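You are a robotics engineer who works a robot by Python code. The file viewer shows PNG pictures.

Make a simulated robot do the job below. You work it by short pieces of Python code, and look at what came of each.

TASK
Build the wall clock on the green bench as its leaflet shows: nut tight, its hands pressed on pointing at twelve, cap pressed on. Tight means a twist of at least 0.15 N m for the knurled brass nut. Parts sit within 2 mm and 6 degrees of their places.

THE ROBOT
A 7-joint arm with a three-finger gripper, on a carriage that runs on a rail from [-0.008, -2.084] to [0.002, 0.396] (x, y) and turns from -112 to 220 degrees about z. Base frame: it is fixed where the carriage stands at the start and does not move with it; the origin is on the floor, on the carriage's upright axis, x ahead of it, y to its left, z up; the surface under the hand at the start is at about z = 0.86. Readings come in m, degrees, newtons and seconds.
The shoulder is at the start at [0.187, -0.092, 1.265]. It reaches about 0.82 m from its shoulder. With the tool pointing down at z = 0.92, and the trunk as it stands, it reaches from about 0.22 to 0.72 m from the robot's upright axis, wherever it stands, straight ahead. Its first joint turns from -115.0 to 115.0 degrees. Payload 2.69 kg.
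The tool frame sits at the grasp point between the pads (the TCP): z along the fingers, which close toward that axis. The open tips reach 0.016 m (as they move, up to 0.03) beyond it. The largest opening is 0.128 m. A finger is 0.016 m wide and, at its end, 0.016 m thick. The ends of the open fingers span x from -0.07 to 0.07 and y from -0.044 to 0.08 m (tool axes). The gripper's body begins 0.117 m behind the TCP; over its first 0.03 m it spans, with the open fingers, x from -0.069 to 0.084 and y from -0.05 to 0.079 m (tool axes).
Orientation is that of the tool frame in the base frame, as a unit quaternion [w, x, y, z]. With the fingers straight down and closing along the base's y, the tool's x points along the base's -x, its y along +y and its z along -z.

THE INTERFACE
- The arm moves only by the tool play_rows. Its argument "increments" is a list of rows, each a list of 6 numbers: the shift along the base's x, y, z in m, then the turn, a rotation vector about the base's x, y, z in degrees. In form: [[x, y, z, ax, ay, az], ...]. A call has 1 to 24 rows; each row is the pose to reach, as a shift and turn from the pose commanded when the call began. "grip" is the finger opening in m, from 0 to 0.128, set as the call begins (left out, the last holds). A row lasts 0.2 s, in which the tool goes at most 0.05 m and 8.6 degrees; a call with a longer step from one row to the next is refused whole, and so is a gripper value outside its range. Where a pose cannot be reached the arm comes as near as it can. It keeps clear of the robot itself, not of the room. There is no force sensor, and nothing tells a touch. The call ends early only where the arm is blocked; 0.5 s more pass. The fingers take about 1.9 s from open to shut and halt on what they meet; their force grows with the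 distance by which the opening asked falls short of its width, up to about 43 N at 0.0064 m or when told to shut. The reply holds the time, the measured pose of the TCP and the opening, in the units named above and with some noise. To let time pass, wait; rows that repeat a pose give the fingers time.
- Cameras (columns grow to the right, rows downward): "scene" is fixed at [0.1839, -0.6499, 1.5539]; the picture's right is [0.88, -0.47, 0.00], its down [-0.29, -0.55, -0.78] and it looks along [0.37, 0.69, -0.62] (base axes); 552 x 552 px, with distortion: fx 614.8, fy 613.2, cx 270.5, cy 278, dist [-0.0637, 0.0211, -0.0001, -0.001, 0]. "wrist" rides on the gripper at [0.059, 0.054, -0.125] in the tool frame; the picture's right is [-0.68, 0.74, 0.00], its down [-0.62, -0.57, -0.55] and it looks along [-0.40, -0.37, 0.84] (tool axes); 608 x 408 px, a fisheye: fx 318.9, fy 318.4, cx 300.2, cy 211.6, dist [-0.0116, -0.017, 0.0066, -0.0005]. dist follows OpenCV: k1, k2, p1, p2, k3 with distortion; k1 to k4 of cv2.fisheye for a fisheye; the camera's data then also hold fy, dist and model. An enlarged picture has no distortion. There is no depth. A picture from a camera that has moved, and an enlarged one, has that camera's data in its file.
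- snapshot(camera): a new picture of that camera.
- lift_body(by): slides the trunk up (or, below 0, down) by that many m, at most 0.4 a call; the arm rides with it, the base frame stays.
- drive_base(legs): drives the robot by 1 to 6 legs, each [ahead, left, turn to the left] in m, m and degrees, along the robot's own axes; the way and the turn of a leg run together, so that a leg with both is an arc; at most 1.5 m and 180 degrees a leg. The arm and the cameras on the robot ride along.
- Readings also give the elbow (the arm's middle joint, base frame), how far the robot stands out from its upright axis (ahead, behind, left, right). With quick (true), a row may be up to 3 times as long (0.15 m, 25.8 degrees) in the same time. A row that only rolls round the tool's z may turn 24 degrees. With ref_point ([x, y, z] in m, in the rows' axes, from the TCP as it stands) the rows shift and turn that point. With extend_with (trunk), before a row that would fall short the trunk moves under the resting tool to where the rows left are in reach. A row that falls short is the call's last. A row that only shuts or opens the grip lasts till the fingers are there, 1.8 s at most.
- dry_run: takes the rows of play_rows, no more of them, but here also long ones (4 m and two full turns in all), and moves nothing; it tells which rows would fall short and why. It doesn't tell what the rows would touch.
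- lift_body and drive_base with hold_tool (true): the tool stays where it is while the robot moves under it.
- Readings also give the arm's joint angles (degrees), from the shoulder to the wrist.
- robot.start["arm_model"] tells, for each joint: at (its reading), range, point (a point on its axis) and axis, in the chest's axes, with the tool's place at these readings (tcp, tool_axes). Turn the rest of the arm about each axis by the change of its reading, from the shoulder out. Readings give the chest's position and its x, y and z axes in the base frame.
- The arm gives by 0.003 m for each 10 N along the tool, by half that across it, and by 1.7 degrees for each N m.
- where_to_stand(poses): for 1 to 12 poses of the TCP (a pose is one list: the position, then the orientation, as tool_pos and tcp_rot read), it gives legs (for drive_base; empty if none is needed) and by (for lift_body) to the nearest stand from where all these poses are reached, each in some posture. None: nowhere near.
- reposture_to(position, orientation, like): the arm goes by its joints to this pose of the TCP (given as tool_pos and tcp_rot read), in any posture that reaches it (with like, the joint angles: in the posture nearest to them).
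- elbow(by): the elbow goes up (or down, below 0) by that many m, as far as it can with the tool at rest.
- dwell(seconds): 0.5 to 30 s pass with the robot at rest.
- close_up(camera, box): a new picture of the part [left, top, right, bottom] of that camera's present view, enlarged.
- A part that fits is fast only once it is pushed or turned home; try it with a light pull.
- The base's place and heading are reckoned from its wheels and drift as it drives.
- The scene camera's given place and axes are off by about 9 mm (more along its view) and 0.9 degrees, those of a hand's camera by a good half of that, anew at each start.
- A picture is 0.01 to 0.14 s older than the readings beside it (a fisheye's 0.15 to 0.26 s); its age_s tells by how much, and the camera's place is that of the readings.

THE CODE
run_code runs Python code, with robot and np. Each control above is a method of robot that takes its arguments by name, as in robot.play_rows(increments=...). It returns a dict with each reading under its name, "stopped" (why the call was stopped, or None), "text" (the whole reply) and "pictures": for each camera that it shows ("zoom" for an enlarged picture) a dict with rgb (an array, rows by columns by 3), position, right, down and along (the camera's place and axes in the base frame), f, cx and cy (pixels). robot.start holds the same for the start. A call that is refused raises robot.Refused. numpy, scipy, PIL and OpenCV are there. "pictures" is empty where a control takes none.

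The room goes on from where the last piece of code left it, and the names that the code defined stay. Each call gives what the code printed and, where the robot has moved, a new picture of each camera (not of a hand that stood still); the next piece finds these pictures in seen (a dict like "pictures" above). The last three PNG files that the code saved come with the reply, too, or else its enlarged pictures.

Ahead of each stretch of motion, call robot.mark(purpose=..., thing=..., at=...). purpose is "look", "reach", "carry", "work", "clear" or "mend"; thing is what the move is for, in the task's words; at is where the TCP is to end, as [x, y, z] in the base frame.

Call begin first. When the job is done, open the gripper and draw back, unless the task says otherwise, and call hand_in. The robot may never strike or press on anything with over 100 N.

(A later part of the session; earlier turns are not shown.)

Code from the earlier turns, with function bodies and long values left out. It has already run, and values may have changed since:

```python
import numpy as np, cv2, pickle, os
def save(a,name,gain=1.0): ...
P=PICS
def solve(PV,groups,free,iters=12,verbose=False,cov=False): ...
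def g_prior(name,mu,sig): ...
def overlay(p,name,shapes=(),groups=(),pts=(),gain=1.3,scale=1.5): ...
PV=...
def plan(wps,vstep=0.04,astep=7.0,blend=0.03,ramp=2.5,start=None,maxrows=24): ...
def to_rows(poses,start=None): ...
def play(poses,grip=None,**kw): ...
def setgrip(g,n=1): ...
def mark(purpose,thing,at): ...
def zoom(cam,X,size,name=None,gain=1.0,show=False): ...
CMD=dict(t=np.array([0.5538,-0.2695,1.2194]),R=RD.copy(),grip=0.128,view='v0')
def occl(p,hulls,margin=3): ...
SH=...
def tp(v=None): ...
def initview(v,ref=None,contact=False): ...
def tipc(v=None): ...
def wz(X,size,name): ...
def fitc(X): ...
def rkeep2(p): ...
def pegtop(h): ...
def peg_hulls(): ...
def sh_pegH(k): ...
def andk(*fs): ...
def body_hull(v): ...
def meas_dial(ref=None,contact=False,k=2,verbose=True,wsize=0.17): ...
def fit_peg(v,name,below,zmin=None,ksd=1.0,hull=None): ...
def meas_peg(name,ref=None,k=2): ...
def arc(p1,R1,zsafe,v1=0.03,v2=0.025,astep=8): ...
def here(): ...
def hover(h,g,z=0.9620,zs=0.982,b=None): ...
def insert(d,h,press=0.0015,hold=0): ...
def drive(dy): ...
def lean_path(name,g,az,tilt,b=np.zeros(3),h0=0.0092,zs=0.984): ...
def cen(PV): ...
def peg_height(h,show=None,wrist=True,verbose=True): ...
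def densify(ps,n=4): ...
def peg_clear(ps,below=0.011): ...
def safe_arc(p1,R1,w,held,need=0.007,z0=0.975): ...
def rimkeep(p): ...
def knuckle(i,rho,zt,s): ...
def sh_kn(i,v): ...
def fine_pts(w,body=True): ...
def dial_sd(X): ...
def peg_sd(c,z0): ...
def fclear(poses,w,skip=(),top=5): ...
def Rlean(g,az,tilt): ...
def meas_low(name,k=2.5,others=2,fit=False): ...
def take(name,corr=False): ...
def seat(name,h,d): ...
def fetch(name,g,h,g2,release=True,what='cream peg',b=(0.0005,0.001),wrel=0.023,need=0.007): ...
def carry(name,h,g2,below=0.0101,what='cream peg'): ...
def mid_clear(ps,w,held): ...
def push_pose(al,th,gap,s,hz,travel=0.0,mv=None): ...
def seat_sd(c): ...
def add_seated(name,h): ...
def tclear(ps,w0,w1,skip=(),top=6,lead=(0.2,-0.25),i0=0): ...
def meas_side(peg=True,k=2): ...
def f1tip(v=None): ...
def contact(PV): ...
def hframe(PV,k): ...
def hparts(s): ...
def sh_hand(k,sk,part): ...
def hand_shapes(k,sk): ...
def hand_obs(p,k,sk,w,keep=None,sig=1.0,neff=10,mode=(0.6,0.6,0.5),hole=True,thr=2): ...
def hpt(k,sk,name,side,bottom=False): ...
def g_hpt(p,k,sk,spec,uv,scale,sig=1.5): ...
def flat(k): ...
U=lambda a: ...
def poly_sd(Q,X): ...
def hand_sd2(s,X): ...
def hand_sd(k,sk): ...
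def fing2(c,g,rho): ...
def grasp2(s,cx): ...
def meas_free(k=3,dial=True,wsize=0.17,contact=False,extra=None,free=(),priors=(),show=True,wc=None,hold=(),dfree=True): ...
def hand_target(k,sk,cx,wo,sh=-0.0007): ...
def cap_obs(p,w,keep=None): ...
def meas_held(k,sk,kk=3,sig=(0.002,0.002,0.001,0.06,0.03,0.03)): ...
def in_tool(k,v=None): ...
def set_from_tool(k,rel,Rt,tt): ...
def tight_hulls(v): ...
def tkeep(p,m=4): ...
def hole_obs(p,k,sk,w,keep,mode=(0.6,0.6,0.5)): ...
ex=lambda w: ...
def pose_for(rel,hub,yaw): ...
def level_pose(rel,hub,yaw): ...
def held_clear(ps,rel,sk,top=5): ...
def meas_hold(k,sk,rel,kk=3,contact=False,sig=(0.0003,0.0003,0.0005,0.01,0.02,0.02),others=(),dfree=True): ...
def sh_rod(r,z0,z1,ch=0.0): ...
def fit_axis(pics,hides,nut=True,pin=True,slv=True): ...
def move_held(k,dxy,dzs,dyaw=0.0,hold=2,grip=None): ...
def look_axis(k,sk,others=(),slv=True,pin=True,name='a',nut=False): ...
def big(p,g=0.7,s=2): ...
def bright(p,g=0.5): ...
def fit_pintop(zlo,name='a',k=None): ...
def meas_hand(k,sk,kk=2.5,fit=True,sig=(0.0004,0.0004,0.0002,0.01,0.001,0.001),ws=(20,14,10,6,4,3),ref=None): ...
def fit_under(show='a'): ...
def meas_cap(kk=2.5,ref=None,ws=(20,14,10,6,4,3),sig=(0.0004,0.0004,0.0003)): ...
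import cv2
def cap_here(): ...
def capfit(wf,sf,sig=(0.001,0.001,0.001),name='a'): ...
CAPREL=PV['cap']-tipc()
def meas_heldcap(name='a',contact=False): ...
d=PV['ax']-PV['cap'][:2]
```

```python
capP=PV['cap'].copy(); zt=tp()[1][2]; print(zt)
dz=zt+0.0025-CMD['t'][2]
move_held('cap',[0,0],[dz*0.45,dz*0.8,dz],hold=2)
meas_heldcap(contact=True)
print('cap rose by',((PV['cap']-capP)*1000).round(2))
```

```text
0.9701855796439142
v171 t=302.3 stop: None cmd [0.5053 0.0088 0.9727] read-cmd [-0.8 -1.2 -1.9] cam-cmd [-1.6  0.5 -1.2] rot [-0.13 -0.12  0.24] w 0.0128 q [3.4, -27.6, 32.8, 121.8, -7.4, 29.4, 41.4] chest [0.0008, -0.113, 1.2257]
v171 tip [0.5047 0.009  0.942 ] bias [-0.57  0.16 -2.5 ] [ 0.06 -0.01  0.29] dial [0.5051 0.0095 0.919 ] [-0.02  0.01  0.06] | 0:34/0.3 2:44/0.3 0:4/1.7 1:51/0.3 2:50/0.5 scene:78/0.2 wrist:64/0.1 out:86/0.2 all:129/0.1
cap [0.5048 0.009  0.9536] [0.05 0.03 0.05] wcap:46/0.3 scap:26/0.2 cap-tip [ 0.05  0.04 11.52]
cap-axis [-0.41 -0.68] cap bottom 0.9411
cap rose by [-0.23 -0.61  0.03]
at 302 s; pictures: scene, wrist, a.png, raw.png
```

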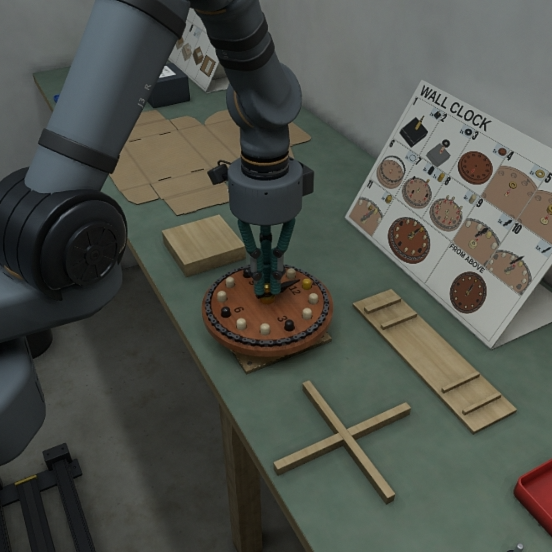

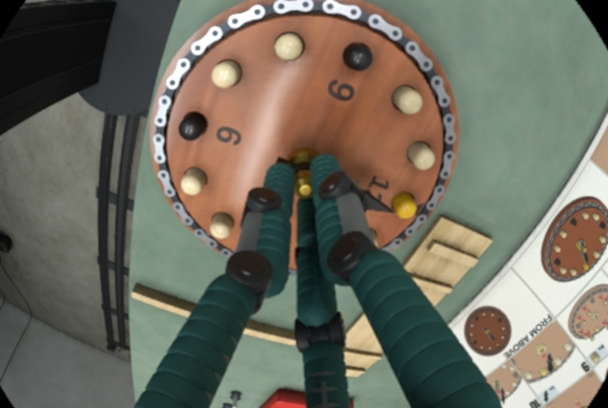

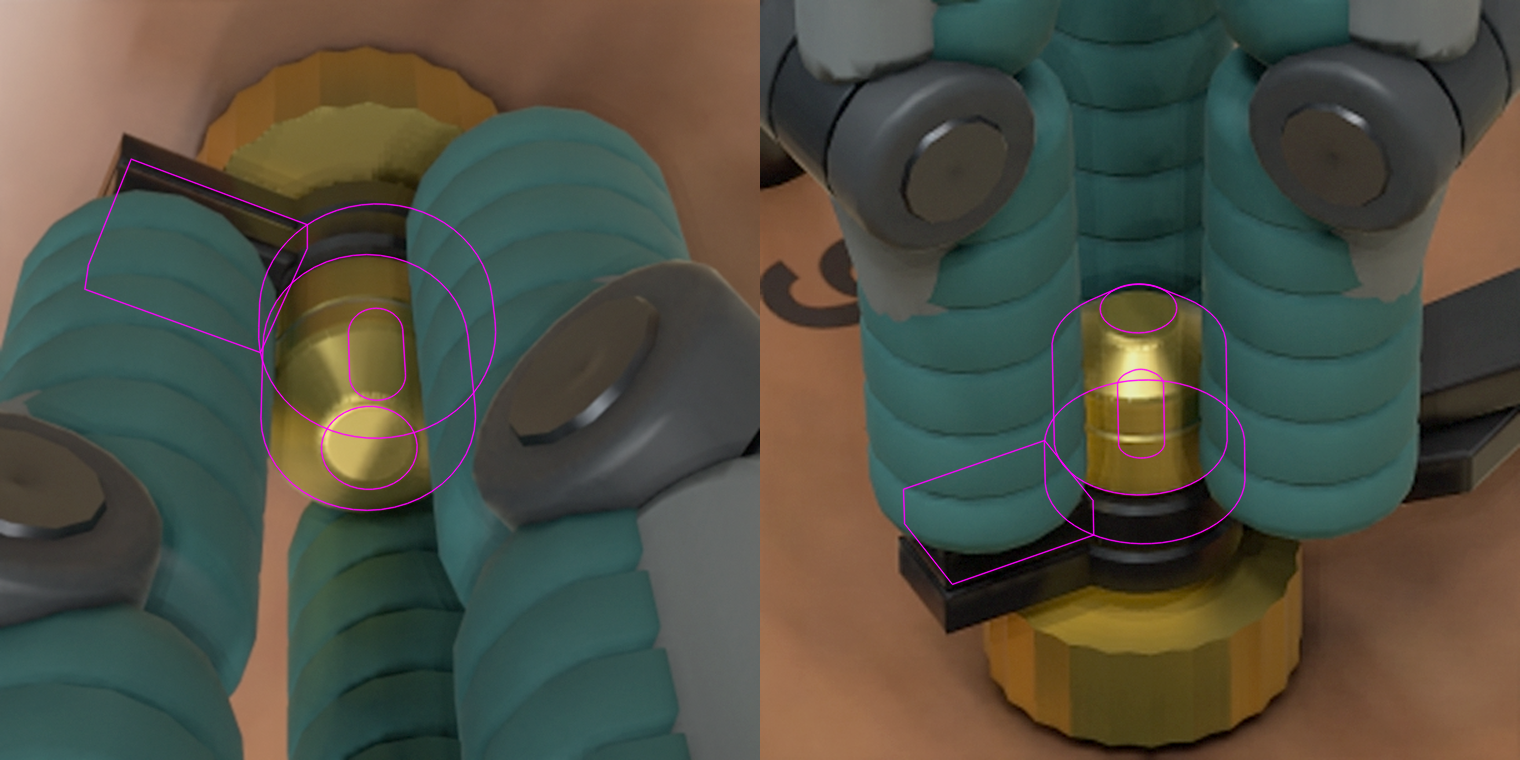

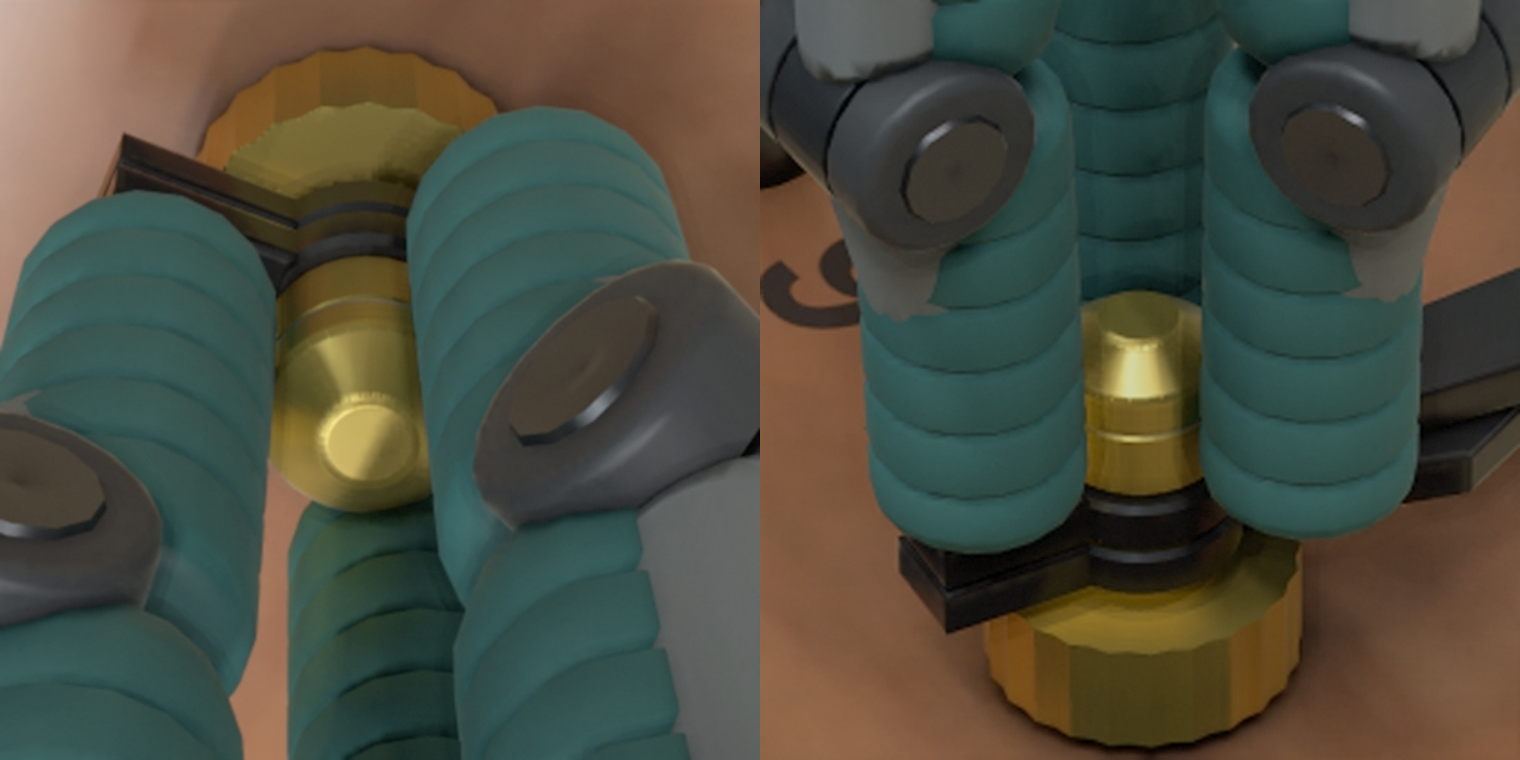

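```python
t0=CMD['t'].copy(); tE=t0+[-0.03,-0.03,0.16]
mark('clear','cap',tE)
ps=plan([(t0+[0,0,0.045],CMD['R']),(tE,CMD['R'])],blend=0.02)
print(len(ps),fclear(ps,0.026))
d=robot.dry_run(increments=to_rows(ps)); print(d['text'][:300])
if 'every row' in d['text']:
    setgrip(0.026,1)
    print(CMD['last']['width'])
    if CMD['last']['width']>0.02:
        play(ps,grip=None)
```

```text
7 [('mh', 10.5, 0), ('shaft', 10.9, 0), ('hh', 14.7, 0), ('nut', 19.8, 0), ('dial', 30.3, 0)]
every row is in reach
v172 t=303.1 stop: None cmd [0.5053 0.0088 0.9727] read-cmd [-0.7  0.8 -0.5] cam-cmd [ 1.1  0.4 -0.4] rot [-0.02 -0.17  0.25] w 0.0253 q [3.4, -27.5, 32.7, 121.6, -7.5, 29.7, 41.3] chest [0.0003, -0.1131, 1.2259]
0.0253
v173 t=304.8 stop: None cmd [ 0.4753 -0.0212  1.1327] read-cmd [ 0.  -2.   1.7] cam-cmd [-1.  -1.9  1.9] rot [ 0.14 -0.23  0.22] w 0.0253 q [5.1, -26.8, 5.3, 116.5, -18.6, 68.2, 27.7] chest [-0.0005, -0.113, 1.2244]
at 305 s; pictures: scene, wrist
```

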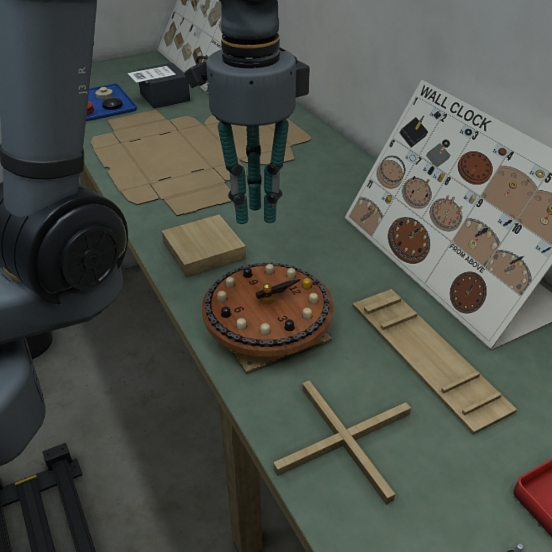

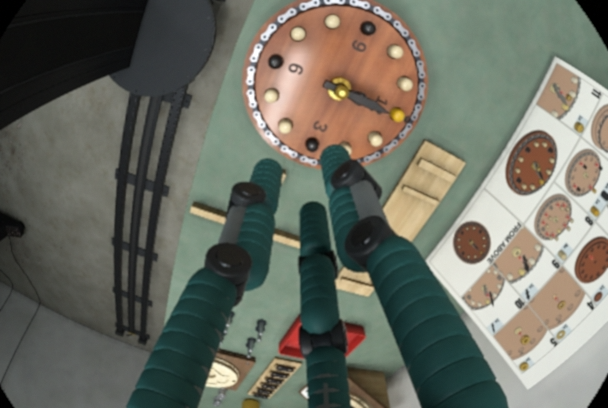

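```python
v=CMD['view']; initview(v,None)
s1=zoom('scene',[0.505,0.0095,0.925],0.22,v+'_all'); s2=zoom('scene',[0.515,0.0095,0.938],0.10,v+'_mid'); w1=wz(np.array([0.505,0.0095,0.92]),0.22,'all')
lf=robot.close_up(camera='scene',box=[345,75,552,345])['pictures']['zoom']['rgb']
lf2=robot.close_up(camera='scene',box=[345,185,445,285])['pictures']['zoom']['rgb']
rs=lambda a,h=700:cv2.resize(a,None,fx=h/a.shape[0],fy=h/a.shape[0],interpolation=cv2.INTER_CUBIC)
save(np.hstack([rs(bright(s1,0.75)['rgb']),rs(w1['rgb'])]),'fin1')
save(np.hstack([rs(bright(s2,0.7)['rgb']),rs(lf2)]),'fin2')
save(rs(lf,1000),'fin3')
```

```text
at 305 s; pictures: fin1.png, fin2.png, fin3.png
```

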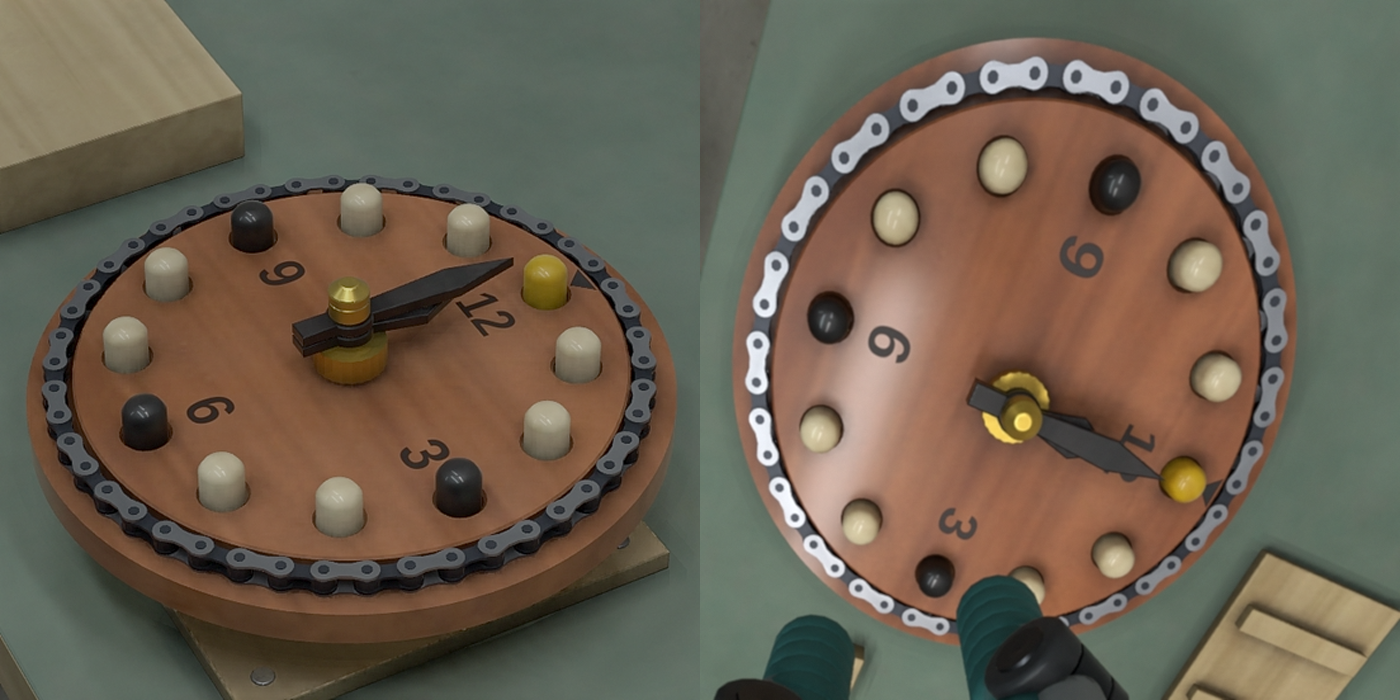

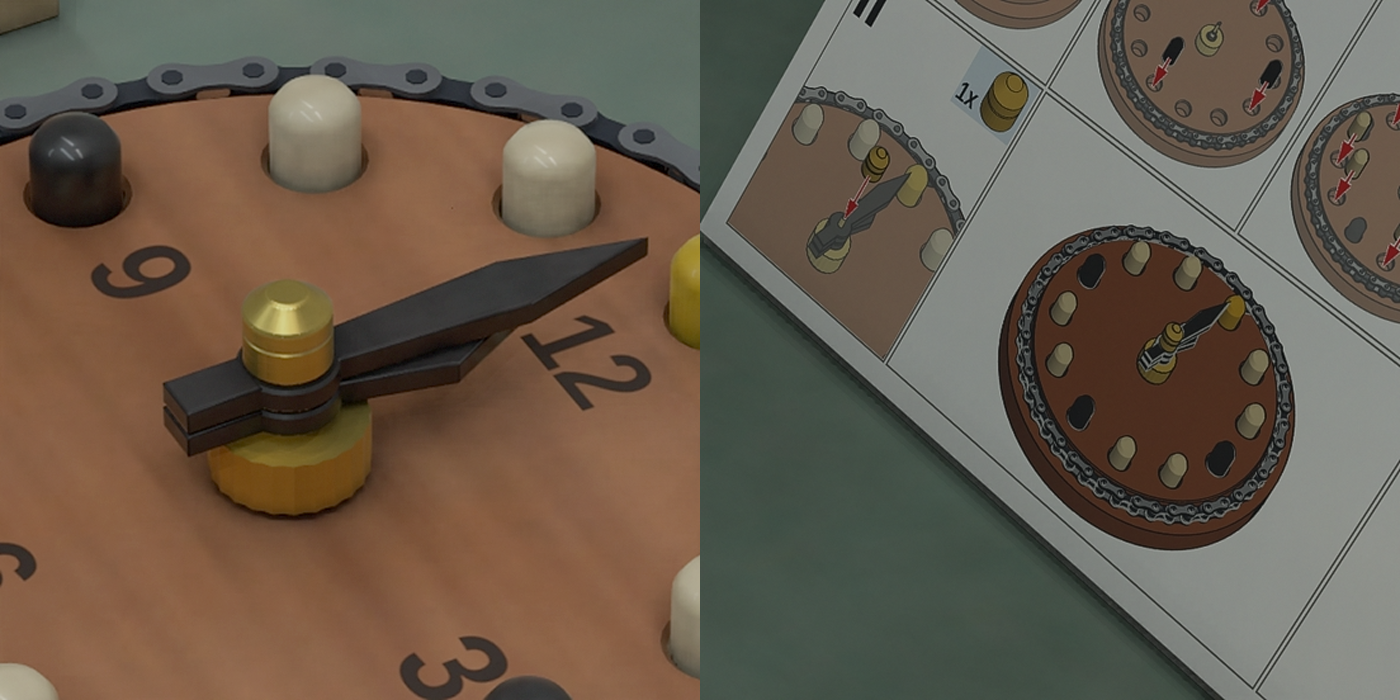

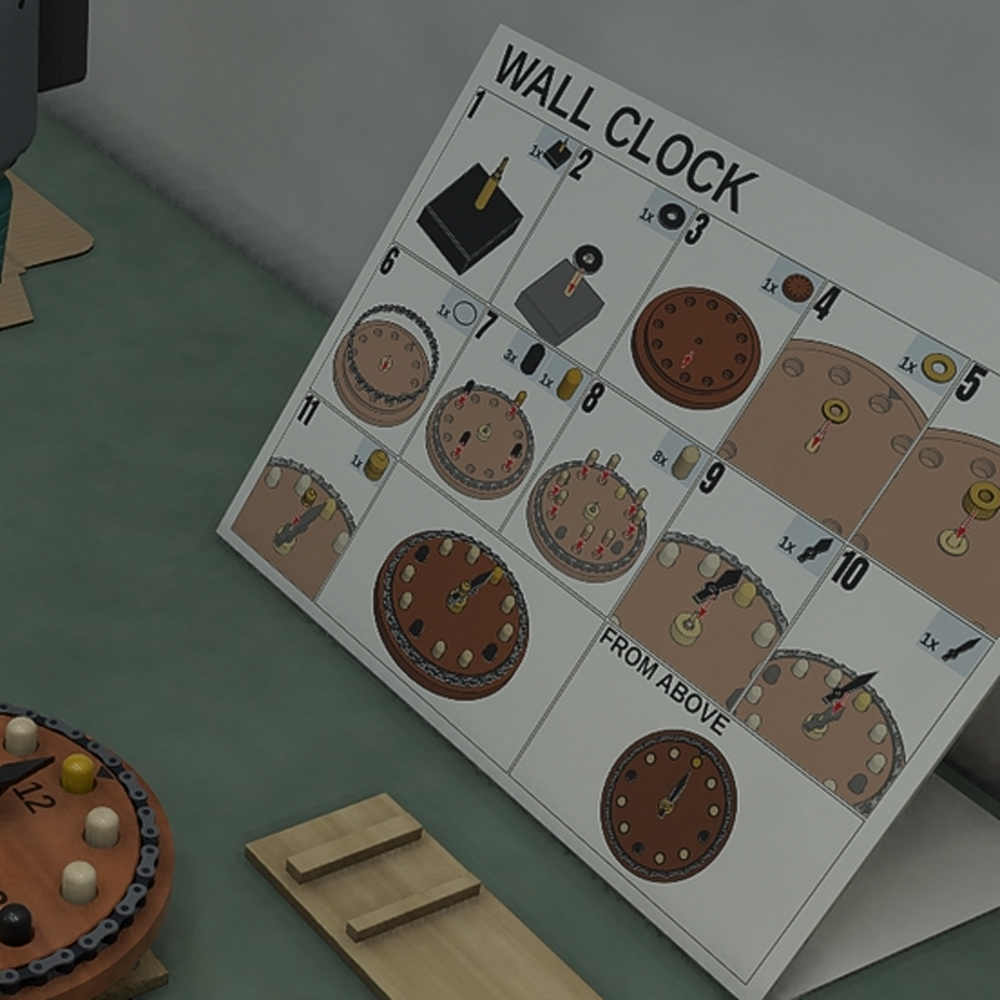

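```python
p=P[v+'_mid']
sh=PV['dJ'][:2]-PV['dJ_v170'][:2]
for k in ('mh','hh'): PV[k][:2]+=sh
m0=PV['mh'].copy()
for w in (6,4,3):
    kc=occl(p,[SH['cap'][0](PV)]+[s[0](PV) for s in hand_shapes('hh','hS')[:3]],3)
    G=hand_obs(p,'mh','mS',w,keep=kc)
    solve(PV,G+[g_prior('mh',m0,[0.0003,0.0003,0.0002,0.05,0.002,0.002])],['mh'],5)
print('minute',PV['mh'][:3],'yaw to dial',np.degrees(PV['mh'][3]-PV['dJ'][3]).round(2))
h0=PV['hh'].copy()
for w in (6,4,3):
    kc=occl(p,[SH['cap'][0](PV)]+[s[0](PV) for s in hand_shapes('mh','mS')[:3]],3)
    G=hand_obs(p,'hh','hS',w,keep=kc)
    solve(PV,G+[g_prior('hh',h0,[0.0003,0.0003,0.0002,0.05,0.002,0.002])],['hh'],5)
print('hour',PV['hh'][:3],'yaw to dial',np.degrees(PV['hh'][3]-PV['dJ'][3]).round(2))
o=overlay(bright(p,0.7),None,[SH['cap']]+hand_shapes('mh','mS')[:3]+hand_shapes('hh','hS')[2:3],[],gain=1.0,scale=1.6)
save(o,'fin1')
a=robot.start['pictures']['scene']['rgb']; b=robot.snapshot(camera='scene')['pictures']['scene']['rgb']
save(np.hstack([rs(a),rs(b)]),'fin2')
```

```text
minute [0.5049 0.0094 0.9401] yaw to dial -0.15
hour [0.5049 0.0092 0.9358] yaw to dial -0.18
at 305 s; pictures: fin1.png, fin2.png
```

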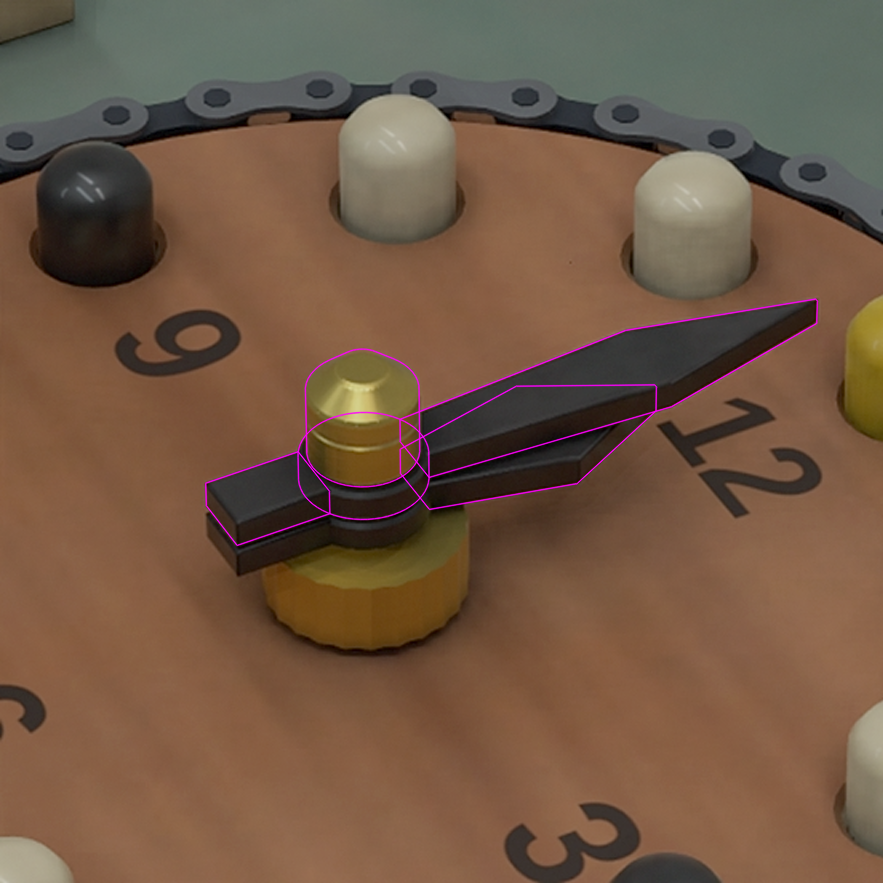

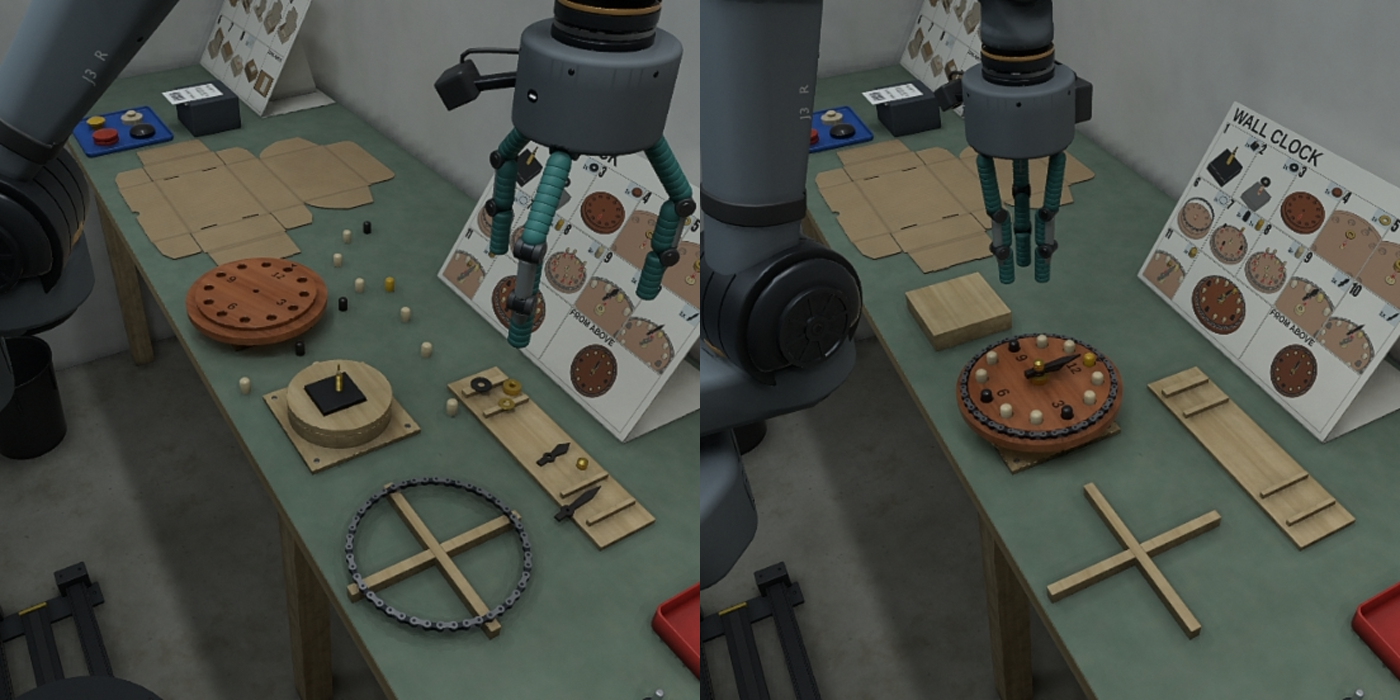

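Request:
hand_in()

```text
Handed in.
```

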